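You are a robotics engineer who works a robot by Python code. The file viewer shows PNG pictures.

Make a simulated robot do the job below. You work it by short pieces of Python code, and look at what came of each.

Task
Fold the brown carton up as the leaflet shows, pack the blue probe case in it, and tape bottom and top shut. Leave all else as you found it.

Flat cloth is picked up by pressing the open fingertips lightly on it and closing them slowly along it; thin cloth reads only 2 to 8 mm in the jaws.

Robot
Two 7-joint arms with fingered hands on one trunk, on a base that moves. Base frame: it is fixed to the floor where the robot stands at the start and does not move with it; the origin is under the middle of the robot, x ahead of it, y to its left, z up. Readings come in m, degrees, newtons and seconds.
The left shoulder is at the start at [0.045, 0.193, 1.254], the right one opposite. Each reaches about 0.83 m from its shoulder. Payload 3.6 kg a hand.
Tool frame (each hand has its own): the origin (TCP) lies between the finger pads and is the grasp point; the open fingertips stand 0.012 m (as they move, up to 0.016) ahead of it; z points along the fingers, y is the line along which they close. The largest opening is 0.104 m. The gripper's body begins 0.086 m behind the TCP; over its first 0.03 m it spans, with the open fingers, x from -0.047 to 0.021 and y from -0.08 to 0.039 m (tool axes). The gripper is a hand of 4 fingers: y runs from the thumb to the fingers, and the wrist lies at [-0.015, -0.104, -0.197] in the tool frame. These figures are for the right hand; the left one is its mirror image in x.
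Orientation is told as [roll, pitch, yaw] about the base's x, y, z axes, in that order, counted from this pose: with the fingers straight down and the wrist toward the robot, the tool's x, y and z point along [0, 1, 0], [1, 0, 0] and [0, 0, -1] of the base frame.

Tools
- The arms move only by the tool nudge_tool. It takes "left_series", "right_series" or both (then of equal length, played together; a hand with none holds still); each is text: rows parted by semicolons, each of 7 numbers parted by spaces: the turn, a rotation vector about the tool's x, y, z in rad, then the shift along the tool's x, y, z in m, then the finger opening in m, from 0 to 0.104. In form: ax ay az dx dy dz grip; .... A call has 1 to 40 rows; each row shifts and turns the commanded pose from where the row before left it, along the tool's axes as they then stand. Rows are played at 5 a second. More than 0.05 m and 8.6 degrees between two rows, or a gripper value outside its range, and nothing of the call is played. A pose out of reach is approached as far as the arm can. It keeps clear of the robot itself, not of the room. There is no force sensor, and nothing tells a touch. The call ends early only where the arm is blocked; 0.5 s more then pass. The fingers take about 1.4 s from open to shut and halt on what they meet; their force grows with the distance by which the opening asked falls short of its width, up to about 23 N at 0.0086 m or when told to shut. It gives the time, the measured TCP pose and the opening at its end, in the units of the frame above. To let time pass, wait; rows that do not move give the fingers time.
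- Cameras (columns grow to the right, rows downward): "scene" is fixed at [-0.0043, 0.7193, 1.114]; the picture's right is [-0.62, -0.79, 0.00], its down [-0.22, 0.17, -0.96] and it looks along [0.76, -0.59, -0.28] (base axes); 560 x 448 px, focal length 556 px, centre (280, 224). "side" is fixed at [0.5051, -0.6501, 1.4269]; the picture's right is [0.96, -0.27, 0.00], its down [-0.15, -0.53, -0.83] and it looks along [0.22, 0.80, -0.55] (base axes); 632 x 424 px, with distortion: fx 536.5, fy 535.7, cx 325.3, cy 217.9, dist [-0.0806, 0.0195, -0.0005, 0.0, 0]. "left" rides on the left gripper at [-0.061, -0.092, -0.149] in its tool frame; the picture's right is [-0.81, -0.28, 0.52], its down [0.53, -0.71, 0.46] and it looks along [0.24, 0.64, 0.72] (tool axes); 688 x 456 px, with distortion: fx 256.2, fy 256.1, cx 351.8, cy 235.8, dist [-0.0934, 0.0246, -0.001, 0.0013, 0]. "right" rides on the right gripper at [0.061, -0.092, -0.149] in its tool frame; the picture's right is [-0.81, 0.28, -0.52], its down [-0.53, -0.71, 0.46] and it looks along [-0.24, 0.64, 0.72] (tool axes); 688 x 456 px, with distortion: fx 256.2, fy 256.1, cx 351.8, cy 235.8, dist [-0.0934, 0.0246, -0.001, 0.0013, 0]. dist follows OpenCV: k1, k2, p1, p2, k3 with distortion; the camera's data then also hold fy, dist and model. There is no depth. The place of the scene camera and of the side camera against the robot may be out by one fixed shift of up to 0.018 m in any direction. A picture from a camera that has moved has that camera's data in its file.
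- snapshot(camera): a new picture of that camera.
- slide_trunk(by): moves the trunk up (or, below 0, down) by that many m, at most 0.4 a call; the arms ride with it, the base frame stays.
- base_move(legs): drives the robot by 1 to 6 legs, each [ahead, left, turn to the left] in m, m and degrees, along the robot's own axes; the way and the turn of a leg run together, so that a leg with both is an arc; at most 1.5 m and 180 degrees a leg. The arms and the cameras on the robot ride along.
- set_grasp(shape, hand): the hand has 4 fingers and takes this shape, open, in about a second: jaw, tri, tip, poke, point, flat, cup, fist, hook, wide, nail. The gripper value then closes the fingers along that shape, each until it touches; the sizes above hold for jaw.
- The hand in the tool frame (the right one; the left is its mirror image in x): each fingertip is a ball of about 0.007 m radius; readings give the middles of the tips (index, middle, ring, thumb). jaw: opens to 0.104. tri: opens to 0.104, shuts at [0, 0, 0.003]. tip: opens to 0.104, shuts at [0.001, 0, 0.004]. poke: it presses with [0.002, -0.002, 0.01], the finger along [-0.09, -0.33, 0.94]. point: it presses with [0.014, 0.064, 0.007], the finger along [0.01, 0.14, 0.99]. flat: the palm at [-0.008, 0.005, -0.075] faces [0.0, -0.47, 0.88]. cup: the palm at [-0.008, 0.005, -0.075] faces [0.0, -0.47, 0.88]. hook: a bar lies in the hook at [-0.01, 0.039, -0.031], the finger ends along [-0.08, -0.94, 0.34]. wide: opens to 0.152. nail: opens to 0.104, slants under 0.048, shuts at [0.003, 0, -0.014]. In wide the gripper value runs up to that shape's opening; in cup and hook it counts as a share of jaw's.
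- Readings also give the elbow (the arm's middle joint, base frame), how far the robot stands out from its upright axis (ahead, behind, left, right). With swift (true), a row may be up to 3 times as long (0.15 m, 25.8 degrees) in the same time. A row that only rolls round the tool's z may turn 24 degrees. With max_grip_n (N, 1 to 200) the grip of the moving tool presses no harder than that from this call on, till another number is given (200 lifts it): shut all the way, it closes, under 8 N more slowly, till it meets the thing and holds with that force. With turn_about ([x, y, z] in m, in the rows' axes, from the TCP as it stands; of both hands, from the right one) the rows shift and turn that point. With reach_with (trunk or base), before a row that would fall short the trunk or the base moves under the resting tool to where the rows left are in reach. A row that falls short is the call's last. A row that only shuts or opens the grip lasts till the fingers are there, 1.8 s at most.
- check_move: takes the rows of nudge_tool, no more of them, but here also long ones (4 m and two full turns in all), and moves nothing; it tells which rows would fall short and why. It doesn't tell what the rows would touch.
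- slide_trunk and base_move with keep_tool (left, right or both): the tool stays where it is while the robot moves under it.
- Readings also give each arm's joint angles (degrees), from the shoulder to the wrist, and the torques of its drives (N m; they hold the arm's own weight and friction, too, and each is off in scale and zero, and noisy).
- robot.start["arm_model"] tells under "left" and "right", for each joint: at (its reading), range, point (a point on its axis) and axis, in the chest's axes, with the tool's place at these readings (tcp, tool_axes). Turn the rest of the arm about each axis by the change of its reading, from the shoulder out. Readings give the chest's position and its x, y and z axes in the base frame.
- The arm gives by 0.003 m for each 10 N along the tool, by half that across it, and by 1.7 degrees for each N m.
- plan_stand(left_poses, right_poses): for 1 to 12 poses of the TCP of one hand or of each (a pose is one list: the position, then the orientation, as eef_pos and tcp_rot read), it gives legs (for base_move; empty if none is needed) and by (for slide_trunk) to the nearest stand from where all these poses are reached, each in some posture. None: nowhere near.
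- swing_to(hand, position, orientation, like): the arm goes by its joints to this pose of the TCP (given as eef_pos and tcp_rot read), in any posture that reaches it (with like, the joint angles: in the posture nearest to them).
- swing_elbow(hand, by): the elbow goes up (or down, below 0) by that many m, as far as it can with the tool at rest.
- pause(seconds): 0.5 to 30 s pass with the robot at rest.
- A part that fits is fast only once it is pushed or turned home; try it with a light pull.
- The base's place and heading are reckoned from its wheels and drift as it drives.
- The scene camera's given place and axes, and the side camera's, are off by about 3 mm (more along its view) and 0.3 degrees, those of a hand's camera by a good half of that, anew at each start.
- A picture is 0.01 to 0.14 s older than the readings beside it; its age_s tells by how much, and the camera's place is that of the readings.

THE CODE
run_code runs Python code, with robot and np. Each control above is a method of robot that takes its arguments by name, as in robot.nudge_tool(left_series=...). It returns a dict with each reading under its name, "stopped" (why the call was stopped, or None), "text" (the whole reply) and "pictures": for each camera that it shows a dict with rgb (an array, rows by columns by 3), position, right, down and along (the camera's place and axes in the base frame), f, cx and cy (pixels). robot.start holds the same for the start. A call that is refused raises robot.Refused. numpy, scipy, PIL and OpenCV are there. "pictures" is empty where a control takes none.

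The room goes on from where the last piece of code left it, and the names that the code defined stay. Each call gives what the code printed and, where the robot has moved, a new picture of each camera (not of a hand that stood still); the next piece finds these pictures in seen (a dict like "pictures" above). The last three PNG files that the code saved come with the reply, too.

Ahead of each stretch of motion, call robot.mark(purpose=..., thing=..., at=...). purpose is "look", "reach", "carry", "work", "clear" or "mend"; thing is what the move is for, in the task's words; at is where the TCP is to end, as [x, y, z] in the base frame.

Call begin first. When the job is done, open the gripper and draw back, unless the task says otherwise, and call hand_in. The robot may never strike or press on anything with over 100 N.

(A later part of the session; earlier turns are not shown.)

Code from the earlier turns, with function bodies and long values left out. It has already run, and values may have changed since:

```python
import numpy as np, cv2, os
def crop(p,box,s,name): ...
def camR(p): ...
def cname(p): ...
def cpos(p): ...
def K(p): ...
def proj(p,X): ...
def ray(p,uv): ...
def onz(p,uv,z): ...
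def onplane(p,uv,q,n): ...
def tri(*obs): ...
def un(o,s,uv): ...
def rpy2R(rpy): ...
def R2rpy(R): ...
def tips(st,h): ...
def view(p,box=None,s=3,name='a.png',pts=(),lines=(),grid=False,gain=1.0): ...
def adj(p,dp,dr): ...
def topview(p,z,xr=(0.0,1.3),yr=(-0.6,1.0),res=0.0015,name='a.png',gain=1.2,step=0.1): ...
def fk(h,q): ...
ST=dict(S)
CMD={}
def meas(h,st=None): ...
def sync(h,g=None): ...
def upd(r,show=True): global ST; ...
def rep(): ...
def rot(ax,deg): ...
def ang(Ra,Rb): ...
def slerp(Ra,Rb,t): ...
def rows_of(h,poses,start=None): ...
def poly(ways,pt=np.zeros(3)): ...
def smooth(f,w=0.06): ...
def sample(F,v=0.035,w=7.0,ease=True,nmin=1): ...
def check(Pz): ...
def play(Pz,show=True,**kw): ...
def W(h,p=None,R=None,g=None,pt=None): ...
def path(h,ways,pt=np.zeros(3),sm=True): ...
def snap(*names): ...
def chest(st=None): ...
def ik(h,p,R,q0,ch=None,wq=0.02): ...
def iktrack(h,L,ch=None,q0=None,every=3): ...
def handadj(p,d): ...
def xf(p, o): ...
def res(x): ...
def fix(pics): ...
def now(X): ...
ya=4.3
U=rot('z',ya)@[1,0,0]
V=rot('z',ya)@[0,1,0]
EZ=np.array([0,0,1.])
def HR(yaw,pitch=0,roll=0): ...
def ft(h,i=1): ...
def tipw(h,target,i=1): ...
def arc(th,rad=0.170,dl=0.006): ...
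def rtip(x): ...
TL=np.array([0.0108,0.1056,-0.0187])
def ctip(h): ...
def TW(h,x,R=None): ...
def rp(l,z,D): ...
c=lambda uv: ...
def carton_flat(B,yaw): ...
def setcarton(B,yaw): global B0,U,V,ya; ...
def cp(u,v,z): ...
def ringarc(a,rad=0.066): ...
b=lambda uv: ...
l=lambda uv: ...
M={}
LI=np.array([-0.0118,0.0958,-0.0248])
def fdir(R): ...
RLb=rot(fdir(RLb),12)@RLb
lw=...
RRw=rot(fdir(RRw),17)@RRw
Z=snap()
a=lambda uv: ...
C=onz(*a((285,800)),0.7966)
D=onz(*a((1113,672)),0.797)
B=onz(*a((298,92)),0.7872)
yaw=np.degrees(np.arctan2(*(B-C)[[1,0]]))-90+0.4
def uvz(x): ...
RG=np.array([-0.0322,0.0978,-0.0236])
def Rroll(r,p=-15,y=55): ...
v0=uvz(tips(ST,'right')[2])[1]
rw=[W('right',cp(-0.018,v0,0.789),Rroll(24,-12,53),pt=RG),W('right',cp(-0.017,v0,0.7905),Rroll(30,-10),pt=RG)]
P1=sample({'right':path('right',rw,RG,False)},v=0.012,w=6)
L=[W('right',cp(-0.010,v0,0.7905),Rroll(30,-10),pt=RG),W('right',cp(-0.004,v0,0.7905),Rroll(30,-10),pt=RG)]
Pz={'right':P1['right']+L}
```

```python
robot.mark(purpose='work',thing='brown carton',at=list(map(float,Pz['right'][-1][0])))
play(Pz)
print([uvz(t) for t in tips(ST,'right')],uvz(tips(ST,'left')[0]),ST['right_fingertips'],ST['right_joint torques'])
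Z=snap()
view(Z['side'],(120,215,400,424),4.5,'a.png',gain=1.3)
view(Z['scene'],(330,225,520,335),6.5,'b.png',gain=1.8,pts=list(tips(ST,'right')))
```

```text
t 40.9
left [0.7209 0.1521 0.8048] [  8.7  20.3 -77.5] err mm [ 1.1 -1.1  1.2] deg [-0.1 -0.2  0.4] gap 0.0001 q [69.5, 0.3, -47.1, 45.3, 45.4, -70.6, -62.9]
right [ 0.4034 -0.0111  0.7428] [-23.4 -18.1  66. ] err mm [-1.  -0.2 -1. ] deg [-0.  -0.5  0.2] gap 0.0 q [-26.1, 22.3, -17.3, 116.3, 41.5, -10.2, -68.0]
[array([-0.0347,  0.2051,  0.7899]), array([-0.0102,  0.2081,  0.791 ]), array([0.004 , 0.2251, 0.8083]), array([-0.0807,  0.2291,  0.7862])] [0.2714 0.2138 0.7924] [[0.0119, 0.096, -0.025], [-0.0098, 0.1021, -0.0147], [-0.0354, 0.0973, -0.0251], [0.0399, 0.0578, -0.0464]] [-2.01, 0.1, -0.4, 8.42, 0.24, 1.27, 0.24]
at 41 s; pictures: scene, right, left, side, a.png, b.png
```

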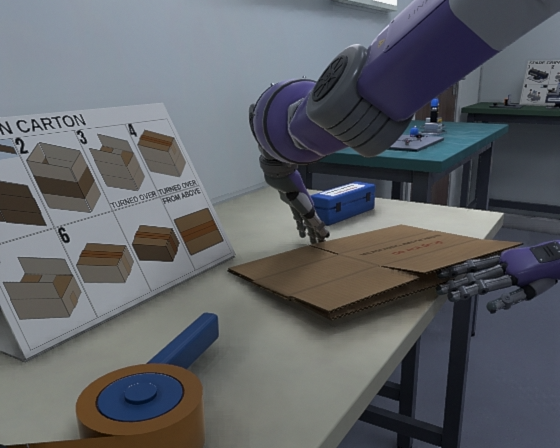

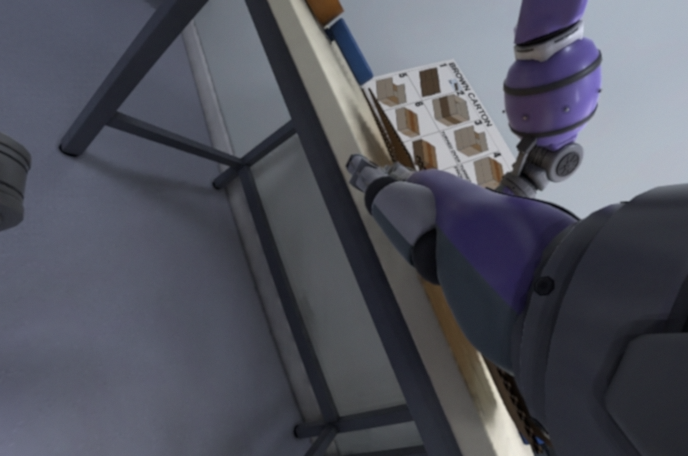

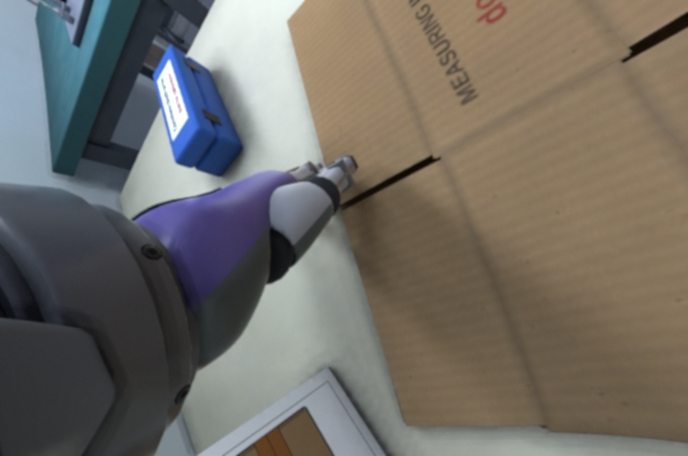

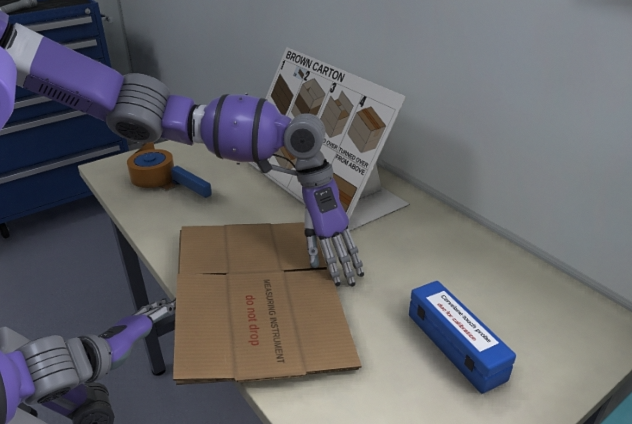

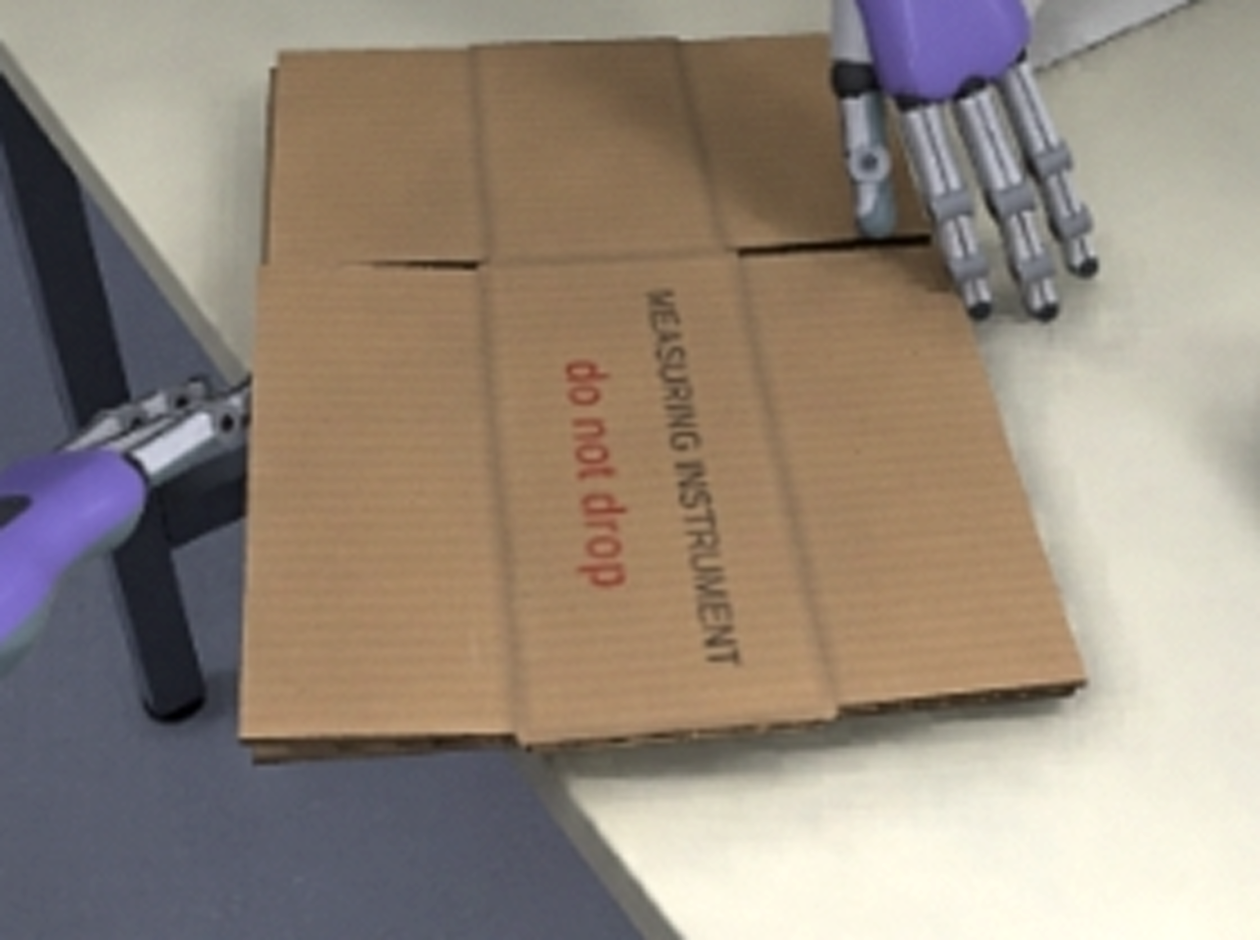

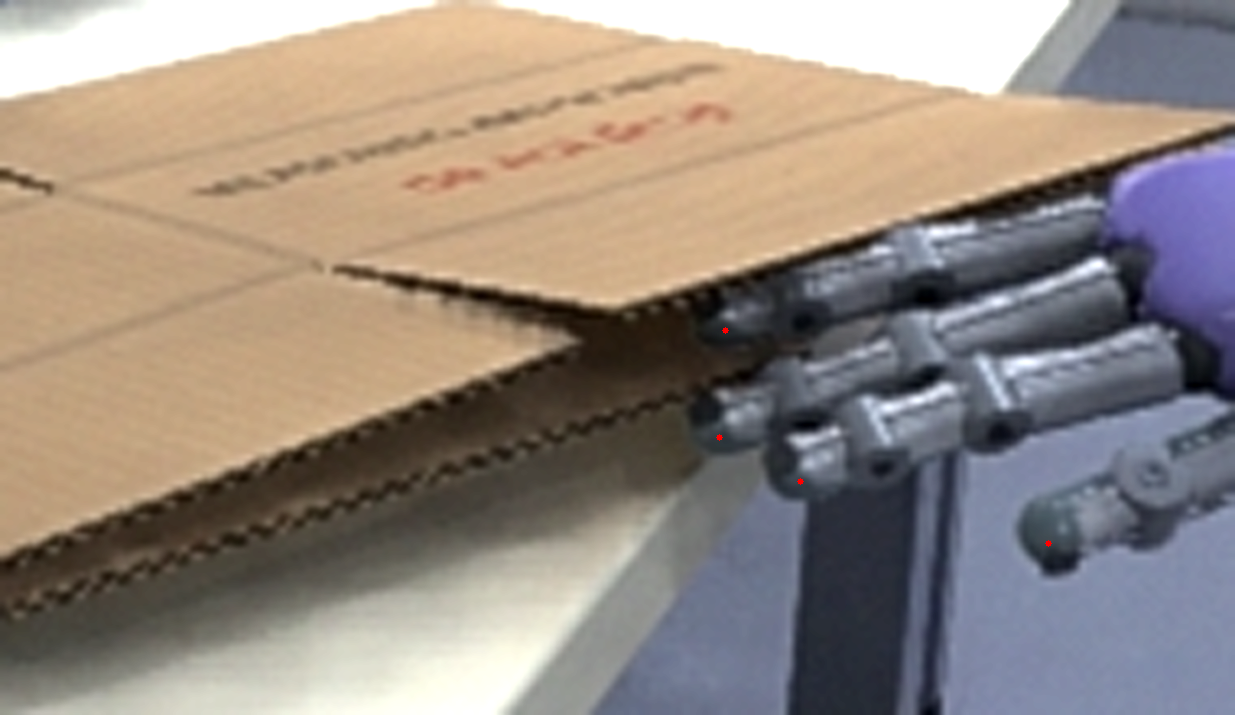

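```python
RG=np.array([-0.033,0.0975,-0.024])
print(uvz(CMD['right'][0]+CMD['right'][1]@RG))
rw=[W('right',cp(0.005,0.224,0.806),Rroll(-18,-20,67),pt=RG),W('right',cp(0.008,0.224,0.803),Rroll(5,-22,67),pt=RG),W('right',cp(0.030,0.225,0.800),Rroll(5,-22,54),pt=RG),W('right',cp(0.06,0.226,0.798),Rroll(5,-22,45),pt=RG)]
Pz=sample({'right':path('right',rw,RG,False)},v=0.012,w=5)
check(Pz);iktrack('right',Pz['right'])
robot.mark(purpose='work',thing='brown carton',at=list(map(float,Pz['right'][-1][0])))
play(Pz)
print([uvz(t) for t in tips(ST,'right')],uvz(tips(ST,'left')[0]),ST['right_fingertips'],ST['right_joint torques'])
Z=snap()
view(Z['side'],(120,215,400,424),4.5,'a.png',gain=1.3)
view(Z['scene'],(220,205,540,335),4,'b.png',gain=1.8,pts=list(tips(ST,'right')))
```

```text
[0.0044 0.2236 0.8071]
13 rows; check: every row is in reach
right fingertips at the last pose, as now bent (base frame): [[0.479, 0.081, 0.803], [0.501, 0.072, 0.794], [0.513, 0.049, 0.8], [0.428, 0.07, 0.811]]
right 0 [-24.  26. -18. 116.  44. -11. -67.] err 0.0 elbow [ 0.09 -0.29  1.03] wrist [ 0.29 -0.14  0.89]
right 3 [-13.  44. -30. 114.  61.  -9. -64.] err 0.0 elbow [ 0.18 -0.36  1.04] wrist [ 0.33 -0.16  0.89]
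right 6 [ -6.  50. -38. 113.  84.  -9. -67.] err 0.0 elbow [ 0.21 -0.37  1.05] wrist [ 0.35 -0.17  0.89]
right 9 [-17.  33. -23. 114.  63. -15. -52.] err 0.0 elbow [ 0.14 -0.32  1.02] wrist [ 0.33 -0.15  0.89]
right 12 [-19.  18. -15. 113.  51. -19. -47.] err 0.0 elbow [ 0.1  -0.25  1.  ] wrist [ 0.33 -0.12  0.88]
t 44.0
left [0.7199 0.1533 0.8051] [  8.8  20.  -77.1] err mm [0.1 0.1 1.5] deg [-0.4 -0.3  0.8] gap 0.0001 q [69.6, 0.4, -46.9, 45.5, 45.4, -70.5, -62.4]
right [0.427  0.0202 0.7427] [  5.1 -22.8  42.4] err mm [-1.   0.2  0.4] deg [ 0.4 -0.8 -0.2] gap 0.0 q [-18.9, 20.4, -16.7, 113.1, 49.7, -16.3, -44.4]
[array([0.0242, 0.1975, 0.8038]), array([0.0483, 0.2038, 0.8028]), array([0.0597, 0.2266, 0.8019]), array([-0.0255,  0.2108,  0.811 ])] [0.2734 0.2129 0.7939] [[0.0119, 0.096, -0.025], [-0.01, 0.1071, -0.0211], [-0.0339, 0.0992, -0.0256], [0.0399, 0.0578, -0.0464]] [0.15, 1.42, 0.82, 8.02, 0.29, 1.33, 0.15]
at 44 s; pictures: scene, right, side, a.png, b.png
```

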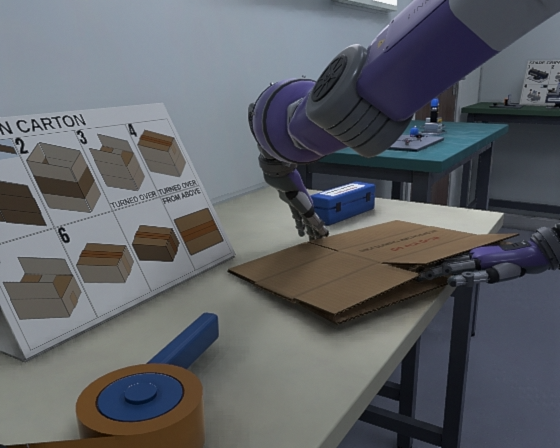

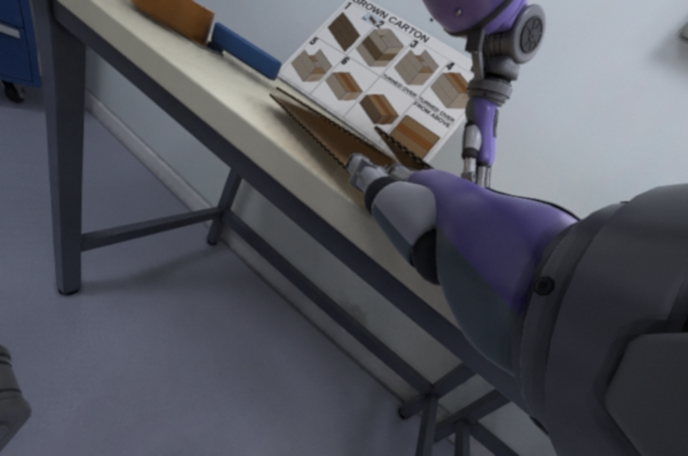

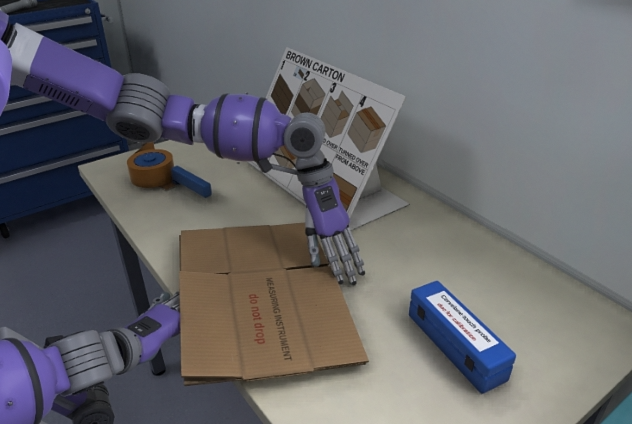

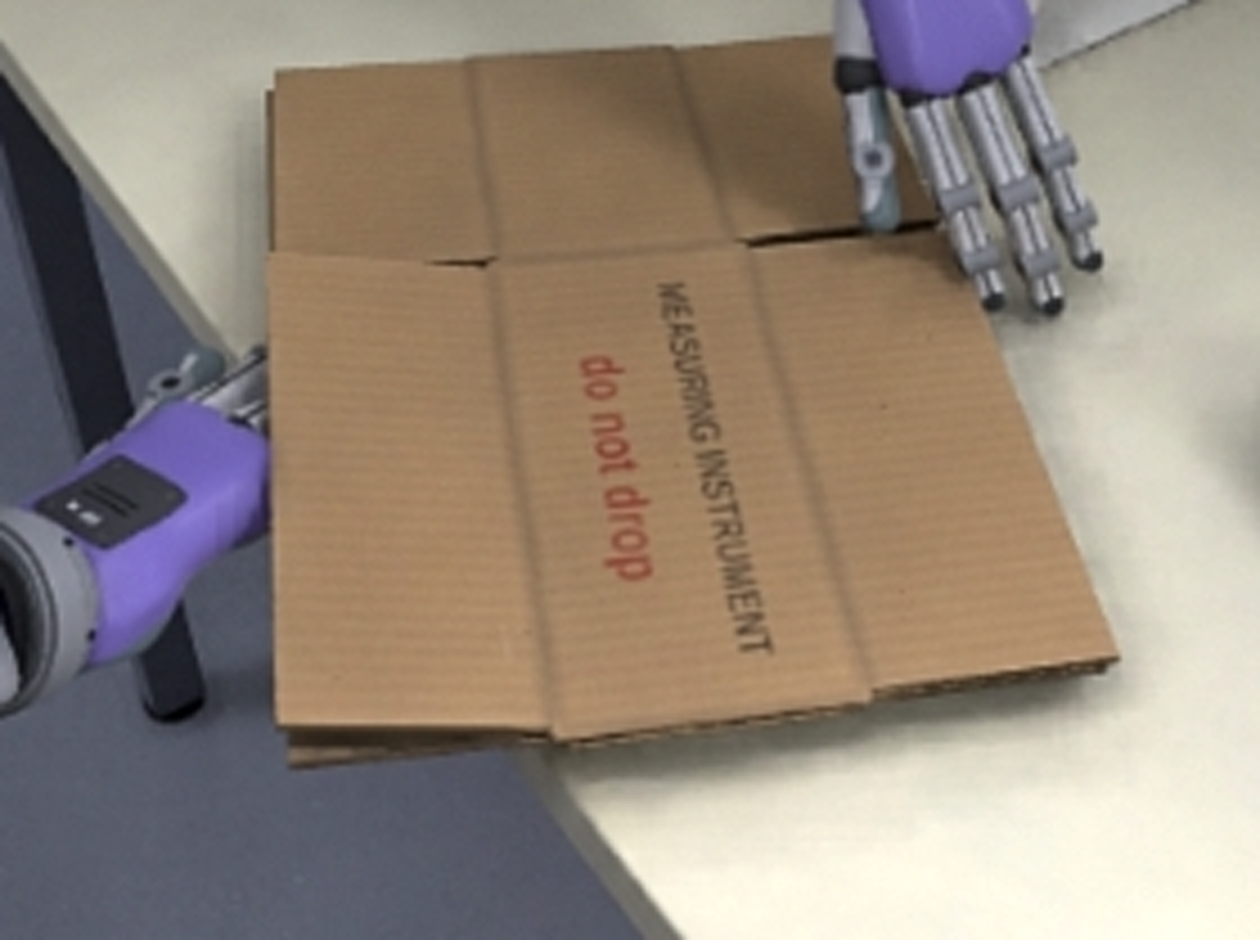

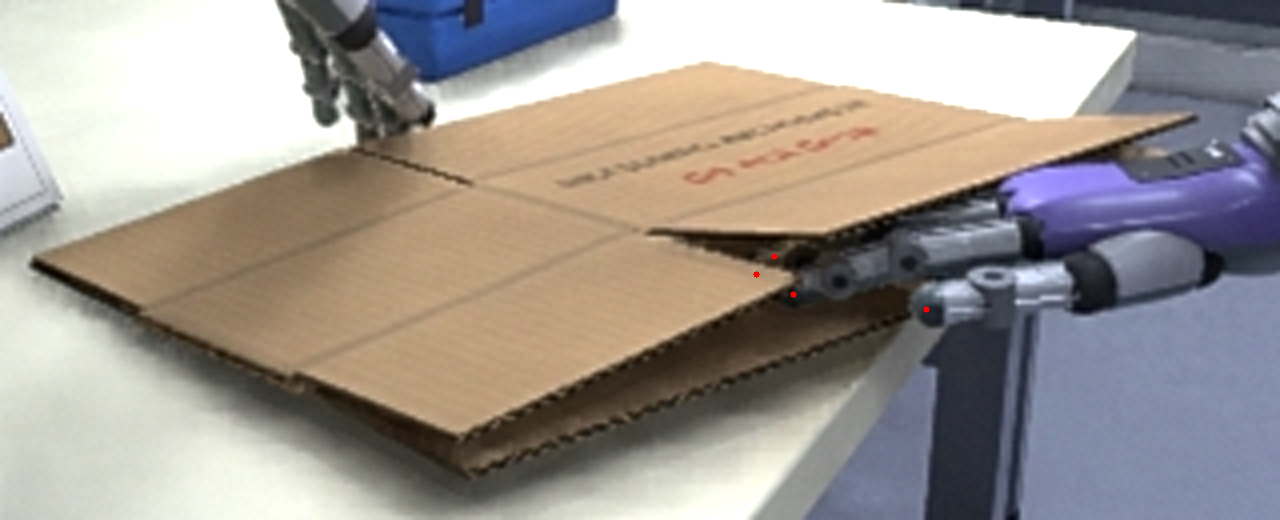

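```python
rw=[W('right',cp(0.085,0.227,0.797),Rroll(7,-22,44),pt=RG),W('right',cp(0.112,0.228,0.795),Rroll(10,-22,44),pt=RG)]
Pz=sample({'right':path('right',rw,RG,False)},v=0.012,w=5)
robot.mark(purpose='work',thing='brown carton',at=list(map(float,Pz['right'][-1][0])))
play(Pz)
print([uvz(t) for t in tips(ST,'right')],uvz(tips(ST,'left')[0]),ST['right_fingertips'],ST['right_joint torques'],ST['left_joint torques'])
Z=snap()
view(Z['side'],(120,215,400,424),4.5,'a.png',gain=1.3)
view(Z['scene'],(220,205,540,335),4,'b.png',gain=1.8,pts=list(tips(ST,'right')))
view(Z['right'],(250,60,500,220),5,'c.png',gain=1.4)
```

```text
t 45.5
left [0.7221 0.151  0.8084] [  8.8  18.9 -76.6] err mm [ 2.3 -2.2  4.8] deg [-1.4 -0.6  1.3] gap 0.0001 q [69.6, 0.3, -46.4, 45.5, 45.9, -70.2, -62.4]
right [0.4723 0.0233 0.7457] [ 10.2 -23.5  39.1] err mm [-3.6  2.2  2.8] deg [ 0.9 -1.8 -0. ] gap 0.0 q [-10.9, 21.1, -15.8, 108.9, 56.8, -20.2, -42.7]
[array([0.0736, 0.1975, 0.8085]), array([0.0982, 0.2045, 0.8045]), array([0.1045, 0.2253, 0.8037]), array([0.024 , 0.2102, 0.8171])] [0.2777 0.2106 0.7965] [[0.0119, 0.096, -0.025], [-0.011, 0.1069, -0.0199], [-0.0298, 0.0981, -0.0263], [0.0399, 0.0578, -0.0464]] [3.66, 1.13, 1.84, 7.16, 0.39, 1.79, 0.46] [8.37, -0.52, 1.11, 1.85, -0.13, -2.08, -0.51]
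at 45 s; pictures: scene, right, left, side, a.png, b.png, c.png
```

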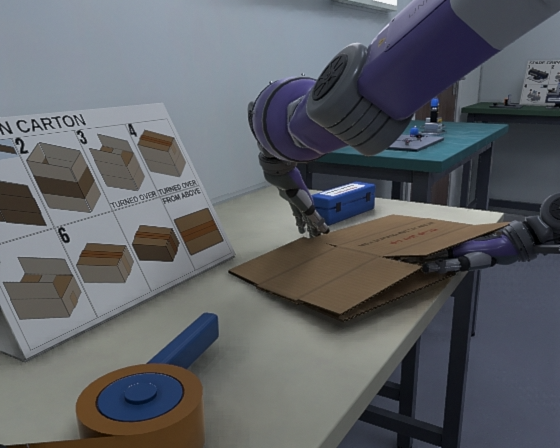

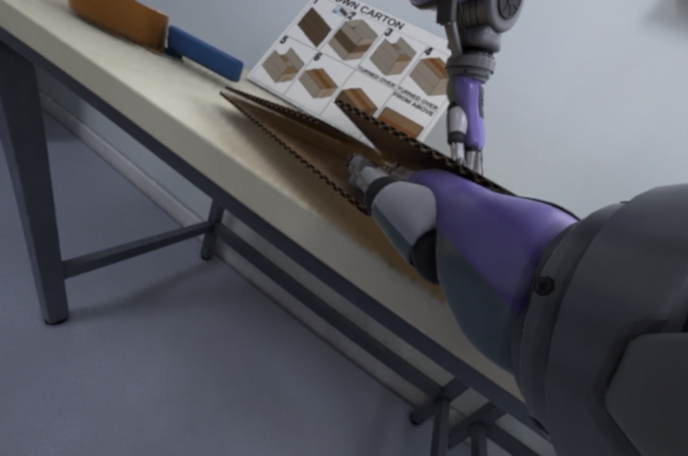

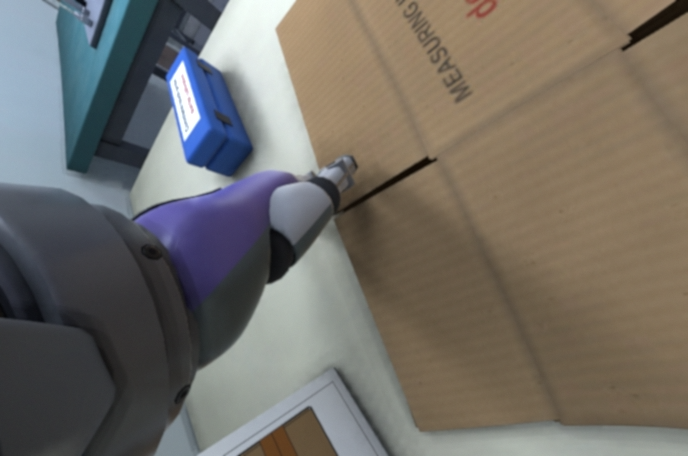

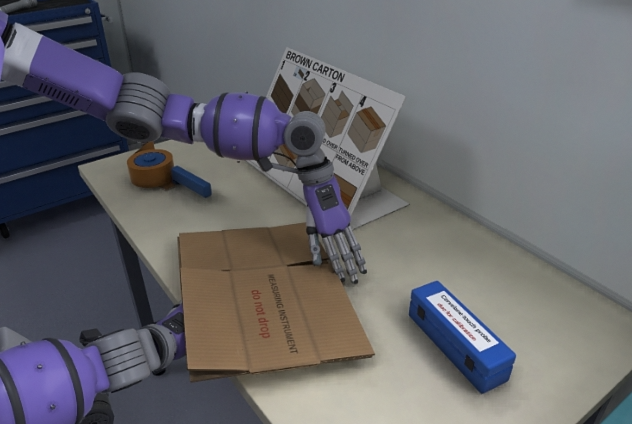

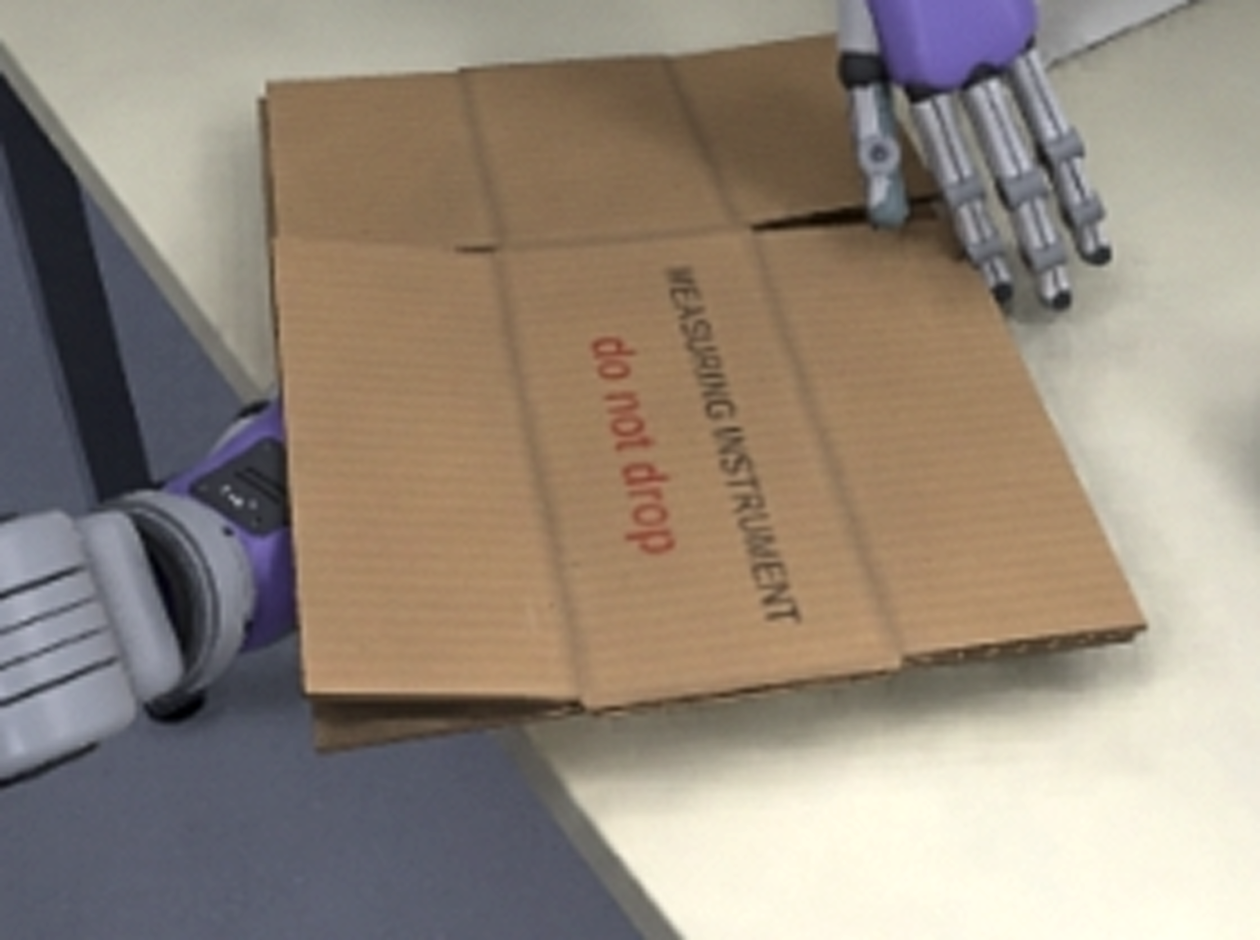

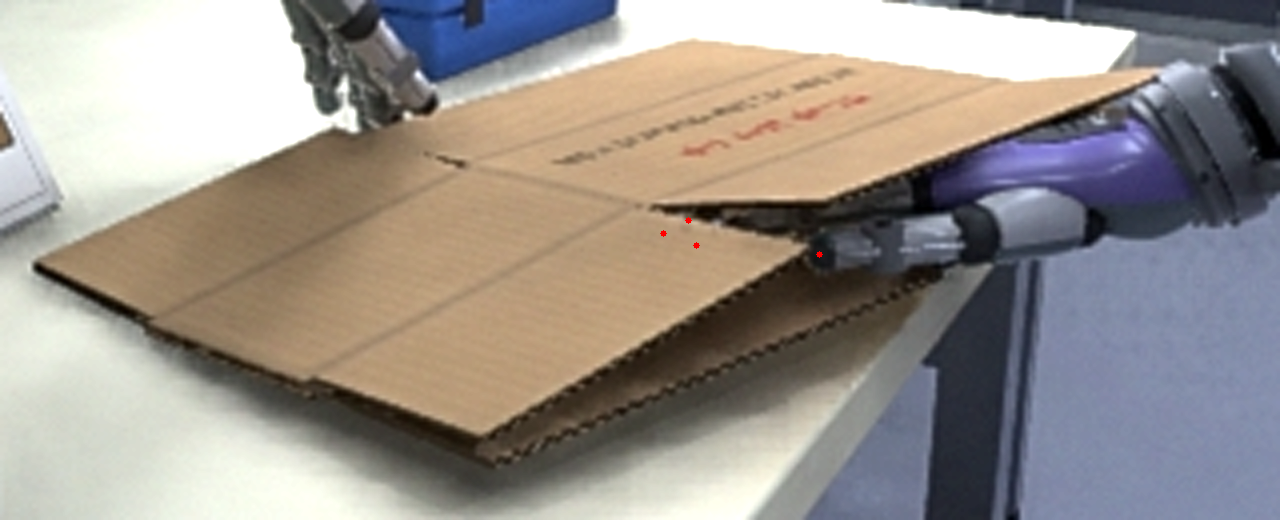

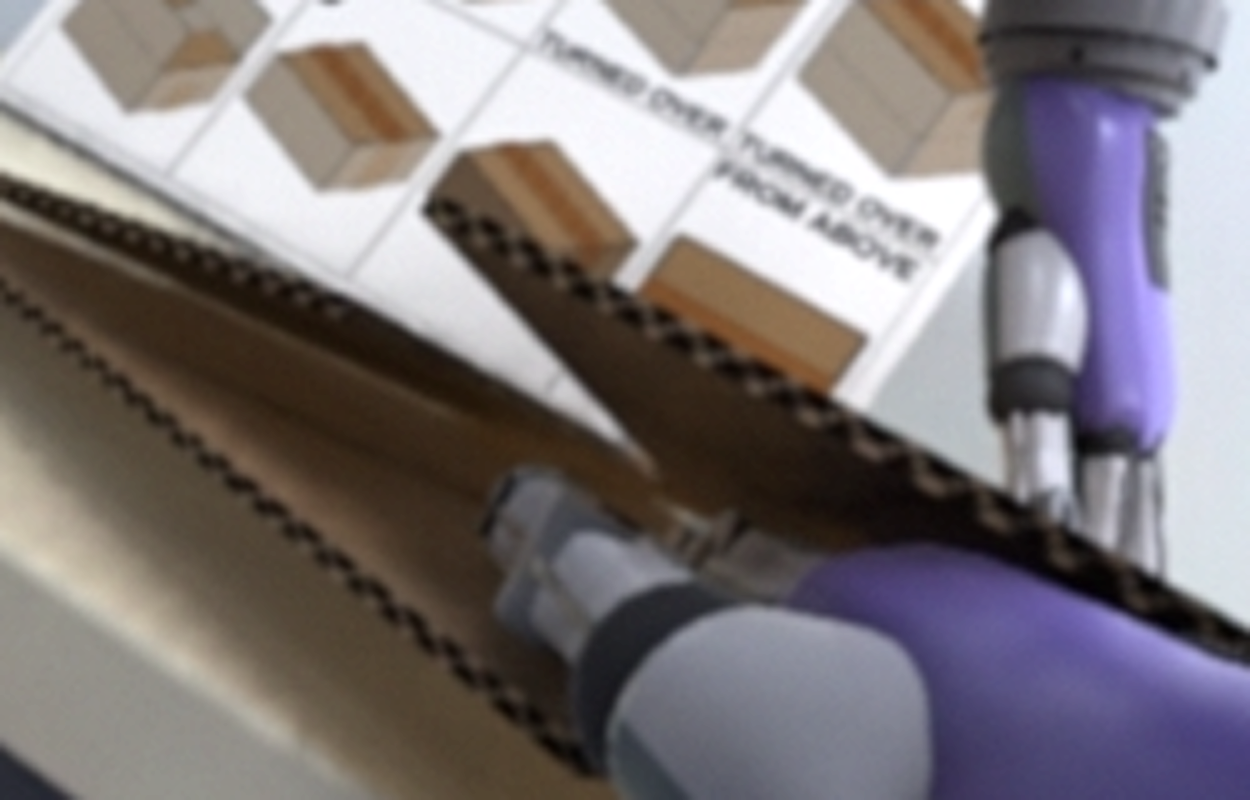

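```python
def Lroll(r,p,y): R=HR(y,p);return rot(fdir(R),r)@R
l0=ctip('left')
RLe=Lroll(0,-20,ya-42)
lw=[TW('left',l0+U*0.015+[0,0,0.006]),TW('left',l0+U*0.01+V*0.02+[0,0,0.085]),TW('left',cp(0.12,0.09,0.885),HR(-60,0)),TW('left',cp(-0.025,0.075,0.865),HR(ya-44,-15)),TW('left',cp(-0.04,0.10,0.812),RLe)]
Pz=sample({'left':path('left',lw,TL)},v=0.035)
check(Pz);iktrack('left',Pz['left'])
robot.mark(purpose='reach',thing='brown carton',at=list(map(float,Pz['left'][-1][0])))
play(Pz)
print([uvz(t) for t in tips(ST,'right')],[uvz(t) for t in tips(ST,'left')],ST['right_fingertips'],ST['right_joint torques'],ST['left_joint torques'])
Z=snap()
view(Z['side'],(120,215,400,424),4.5,'a.png',gain=1.3)
view(Z['left'],(200,0,520,220),4,'b.png',gain=1.3)
view(Z['right'],(180,60,480,240),4.2,'c.png',gain=1.4)
```

```text
17 rows; check: every row is in reach
left fingertips at the last pose, as now bent (base frame): [[0.395, 0.174, 0.811], [0.418, 0.18, 0.813], [0.427, 0.203, 0.814], [0.343, 0.184, 0.821]]
left 0 [ 73.  -2. -46.  39.  47. -70. -66.] err 0.0 elbow [0.44 0.26 1.09] wrist [0.71 0.18 1.03]
left 3 [ 67.  12. -42.  71.  50. -84. -54.] err 0.0 elbow [0.4  0.33 1.06] wrist [0.67 0.23 1.1 ]
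left 6 [ 49.  27. -32.  97.  56. -84. -44.] err 0.0 elbow [0.31 0.4  1.02] wrist [0.58 0.3  1.09]
left 9 [ 24.  39. -17. 115.  64. -74. -41.] err 0.0 elbow [0.19 0.44 1.01] wrist [0.47 0.36 1.06]
left 12 [ -9.  40.   1. 126.  69. -56. -50.] err 0.0 elbow [0.05 0.43 1.03] wrist [0.34 0.38 1.01]
left 15 [-25.  29.   4. 118.  83. -43. -79.] err 0.0 elbow [-0.02  0.36  1.04] wrist [0.25 0.37 0.93]
left 16 [-25.  27.   2. 115.  86. -42. -85.] err 0.0 elbow [-0.02  0.35  1.03] wrist [0.24 0.37 0.91]
t 49.6
left [0.345  0.2384 0.7585] [  0.1 -19.9 -45.1] err mm [-0.7 -0.3  0.2] deg [ 0.1  0.  -0.2] gap 0.0964 q [-25.2, 35.3, -3.5, 114.7, 90.1, -33.2, -84.4]
right [0.4746 0.0219 0.7438] [ 10.7 -21.9  38.9] err mm [-1.3  0.8  0.9] deg [ 0.2 -0.3 -0.1] gap 0.0 q [-10.5, 19.5, -14.2, 109.2, 54.0, -23.6, -40.2]
[array([0.0776, 0.198 , 0.8044]), array([0.1007, 0.2043, 0.7989]), array([0.1116, 0.2275, 0.796 ]), array([0.0282, 0.2106, 0.8145])] [array([-0.064 ,  0.11  ,  0.8147]), array([-0.042 ,  0.1009,  0.8127]), array([-0.0333,  0.0783,  0.814 ]), array([-0.1166,  0.0997,  0.8216])] [[0.0119, 0.096, -0.025], [-0.0097, 0.106, -0.0189], [-0.0338, 0.0982, -0.0235], [0.0399, 0.0578, -0.0464]] [0.63, 1.93, 0.3, 8.31, 0.48, 0.59, 0.01] [-1.87, 4.0, 3.16, 5.0, 0.65, 0.04, 0.11]
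at 50 s; pictures: scene, right, left, side, a.png, b.png, c.png
```

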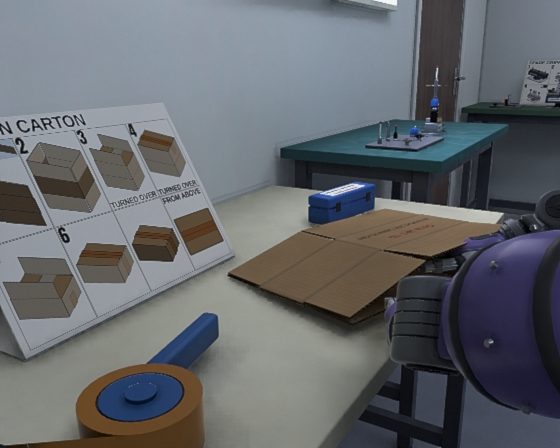

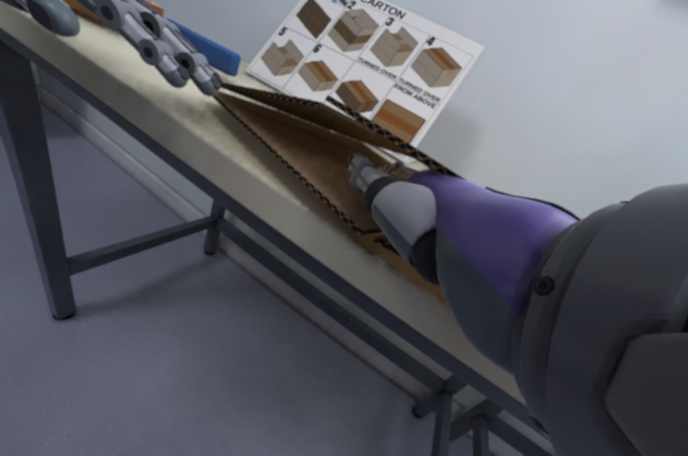

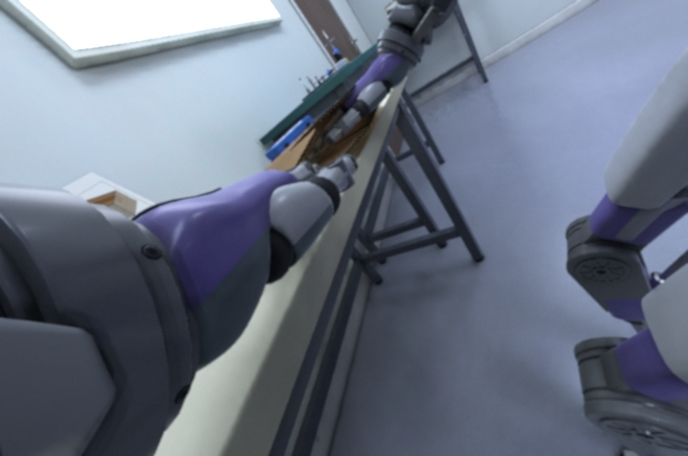

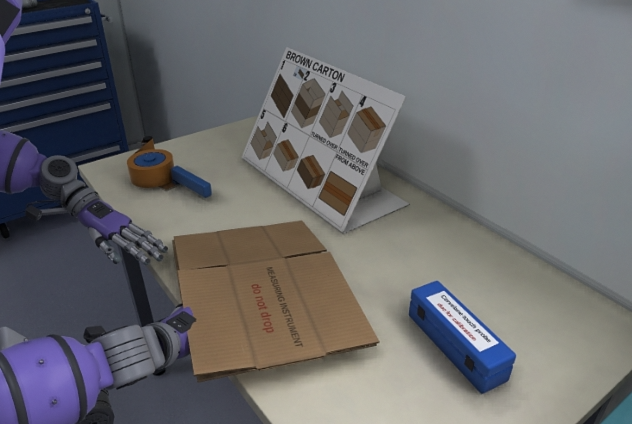

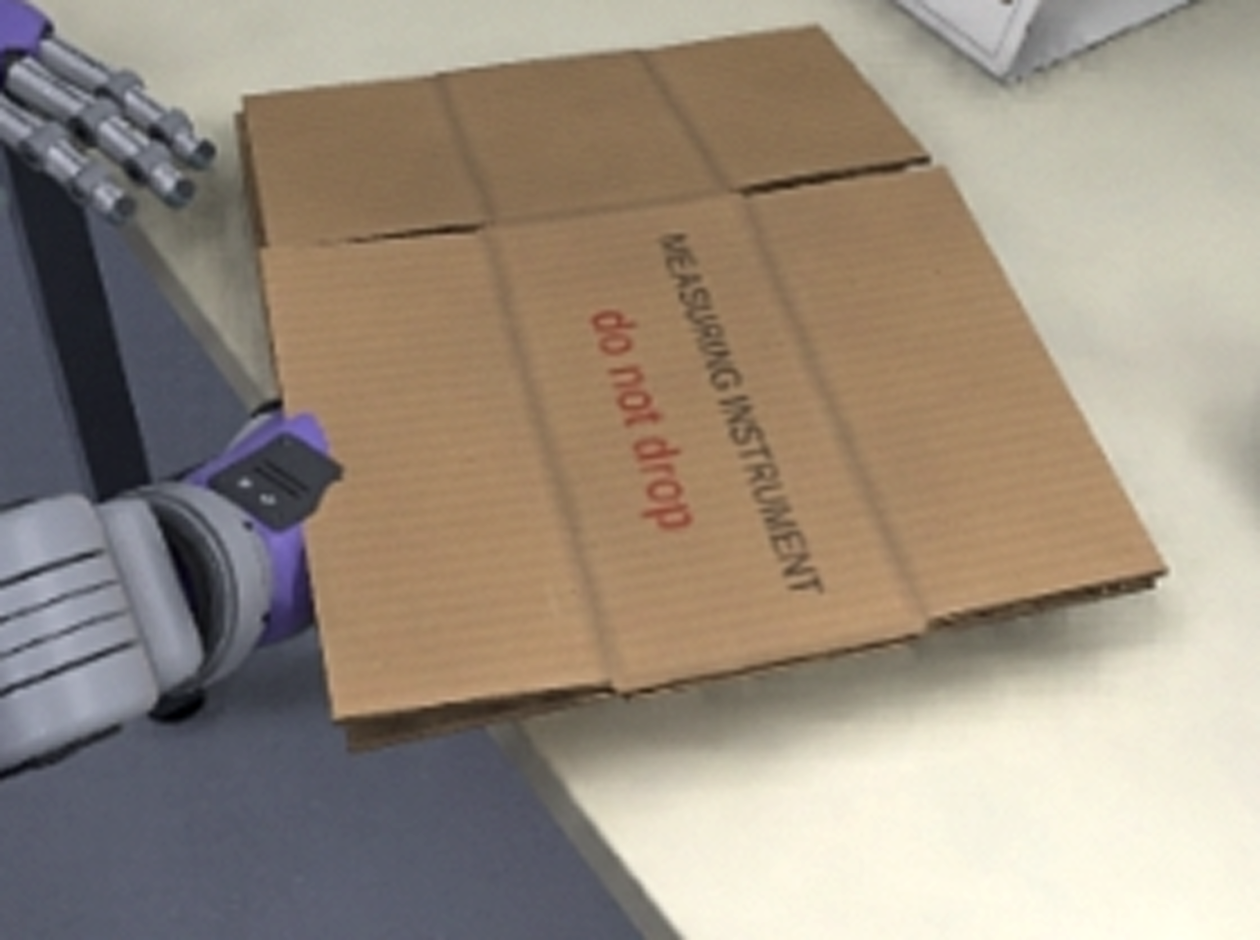

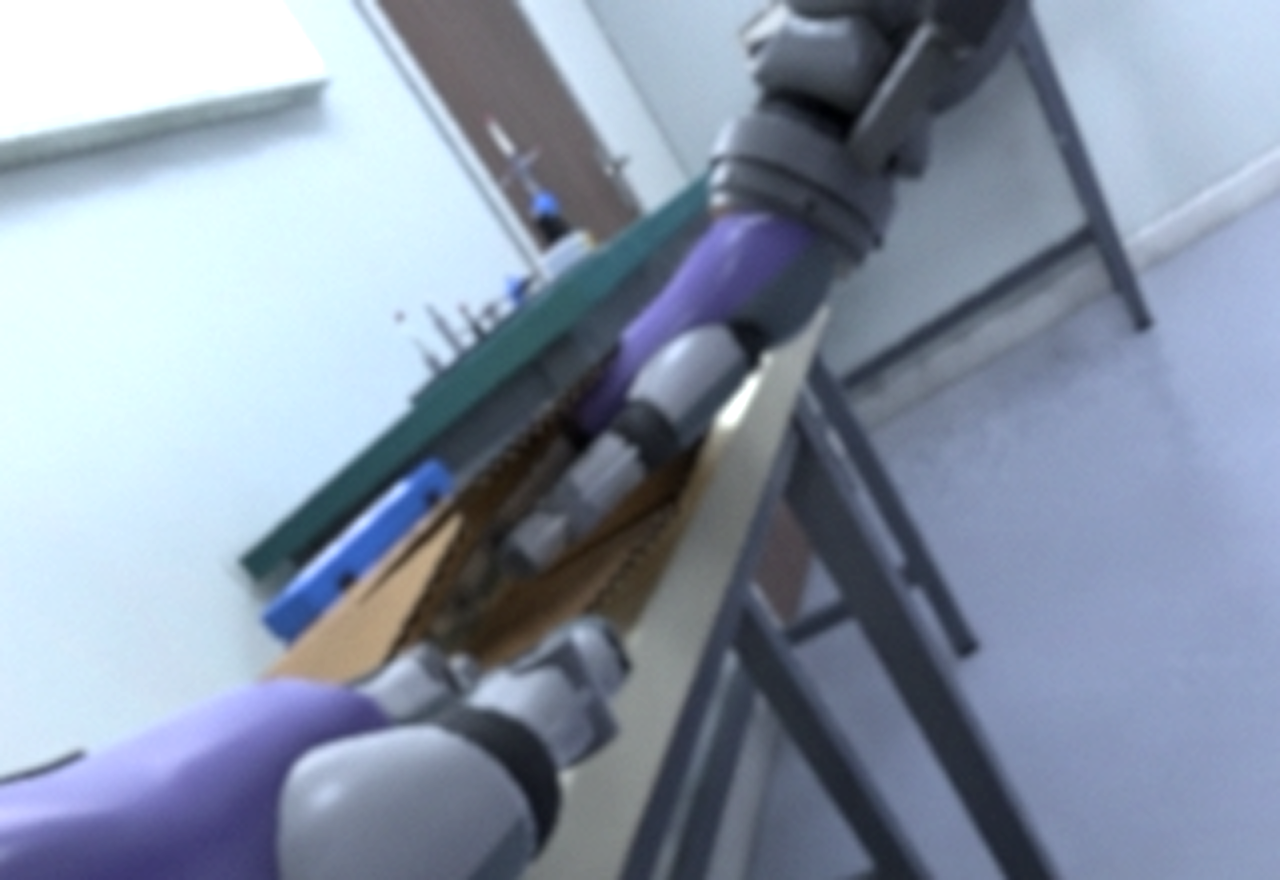

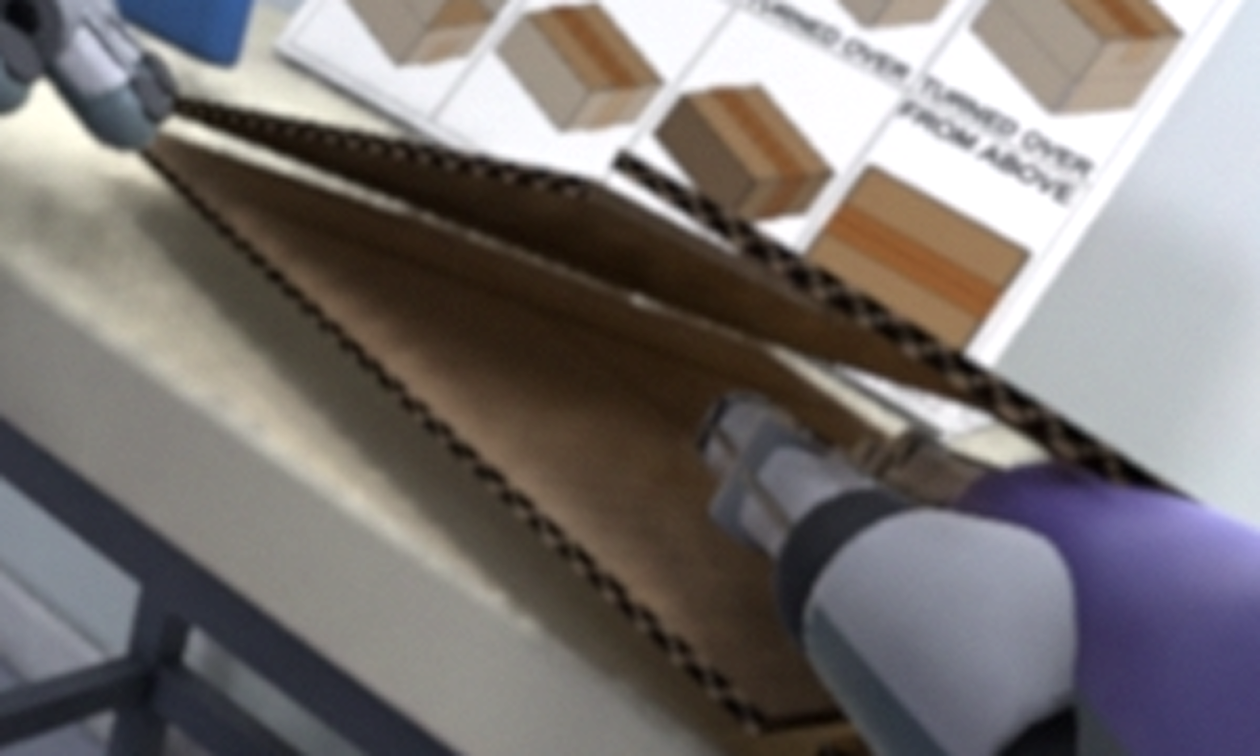

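```python
a=lambda uv:(Z['side'],un((120,215),4.5,uv));c=lambda uv:(Z['right'],un((180,60),4.2,uv));s=lambda uv:(Z['scene'],np.array(uv,float))
for k,o in dict(Btop=[a((245,97)),c((175,100))],Bbot=[a((236,113)),c((143,150))],Wt=[a((268,246)),c((603,180))],Lt=[a((261,249)),c((620,152))],A=[a((818,24)),s((227.5,275))],D=[a((1167,571)),s((393,208.5))],sfi=[a((738,193)),s((335,240))]).items():
    M[k],e=tri(*o);print(k,M[k],uvz(M[k]),e)
n=np.cross(M['Lt']-M['Btop'],EZ);n/=np.linalg.norm(n)
for uv in[(760,722),(450,440)]: print(uvz(onplane(*c(uv),M['Bbot'],n)))
```

```text
Btop [0.4482 0.244  0.8081] [-0.0142  0.0354  0.8081] [array([1.4, 1.1]), array([-2.4, -3.4])]
Bbot [0.4438 0.2489 0.7953] [-0.0188  0.0308  0.7953] [array([2.1, 1.7]), array([-3.6, -5. ])]
Wt [0.4557 0.0954 0.8418] [0.0008 0.1835 0.8418] [array([0.6, 0.7]), array([-0.9, -2.4])]
Lt [0.453  0.0899 0.8462] [-0.0017  0.1891  0.8462] [array([0.2, 0.3]), array([-0.4, -1. ])]
A [0.7066 0.2715 0.786 ] [ 0.2425 -0.0049  0.786 ] [array([-0.1,  0.3]), array([-0.2, -0.3])]
D [ 0.7279 -0.1397  0.83  ] [0.2843 0.4047 0.83  ] [array([-2.2,  3.3]), array([-2.1, -1.8])]
sfi [0.6368 0.1016 0.8285] [0.1813 0.1682 0.8285] [array([ 0. , -0.1]), array([0.1, 0. ])]
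[-0.0002  0.2586  0.7961]
[-0.0064  0.1823  0.7946]
at 50 s; pictures: none, as the robot has not moved
```

```python
B=tri(a((245,97)),s((349,317.5)));print(B)
setcarton((0.4405,0.272),0.5)
print([uvz(t) for t in tips(ST,'right')],uvz(M['Wt']),uvz(M['sfi']),uvz(M['D']))
RLe=Lroll(0,-19,ya-35)
lw=[TW('left',cp(-0.018,0.128,0.811),RLe),TW('left',cp(0.02,0.140,0.809),RLe),TW('left',cp(0.078,0.150,0.805),RLe),TW('left',cp(0.080,0.150,0.795),Lroll(0,-16,ya-35))]
Pz=sample({'left':path('left',lw,TL)},v=0.02)
Pz['left']+=[TW('left',cp(0.080,0.150,z),Lroll(0,-15,ya-35)) for z in(0.786,0.779)]
check(Pz);iktrack('left',Pz['left'])
```

```text
(array([0.4456, 0.2553, 0.8039]), [array([ 0.2, -0.2]), array([0.4, 0.3])])
[array([0.0895, 0.1957, 0.8044]), array([0.1122, 0.2034, 0.7989]), array([0.1217, 0.2271, 0.796 ]), array([0.0395, 0.2054, 0.8145])] [0.0137 0.1767 0.8418] [0.1948 0.1721 0.8285] [0.2838 0.4142 0.83  ]
11 rows; check: every row is in reach
left fingertips at the last pose, as now bent (base frame): [[0.499, 0.109, 0.782], [0.521, 0.121, 0.78], [0.526, 0.146, 0.781], [0.447, 0.111, 0.793]]
left 0 [-26.  34.  -4. 116.  86. -31. -81.] err 0.0 elbow [-0.02  0.38  1.05] wrist [0.23 0.35 0.91]
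left 3 [-27.  19.  -6. 120.  62. -31. -66.] err 0.0 elbow [-0.03  0.3   1.03] wrist [0.23 0.29 0.91]
left 6 [-17.  13.  -7. 116.  53. -38. -59.] err 0.0 elbow [0.01 0.28 0.99] wrist [0.29 0.28 0.91]
left 9 [-11.  10.  -7. 113.  45. -43. -54.] err 0.0 elbow [0.04 0.27 0.97] wrist [0.32 0.27 0.9 ]
left 10 [-11.  10.  -8. 112.  46. -42. -55.] err 0.0 elbow [0.04 0.27 0.97] wrist [0.32 0.27 0.9 ]
at 50 s; pictures: scene, side
```

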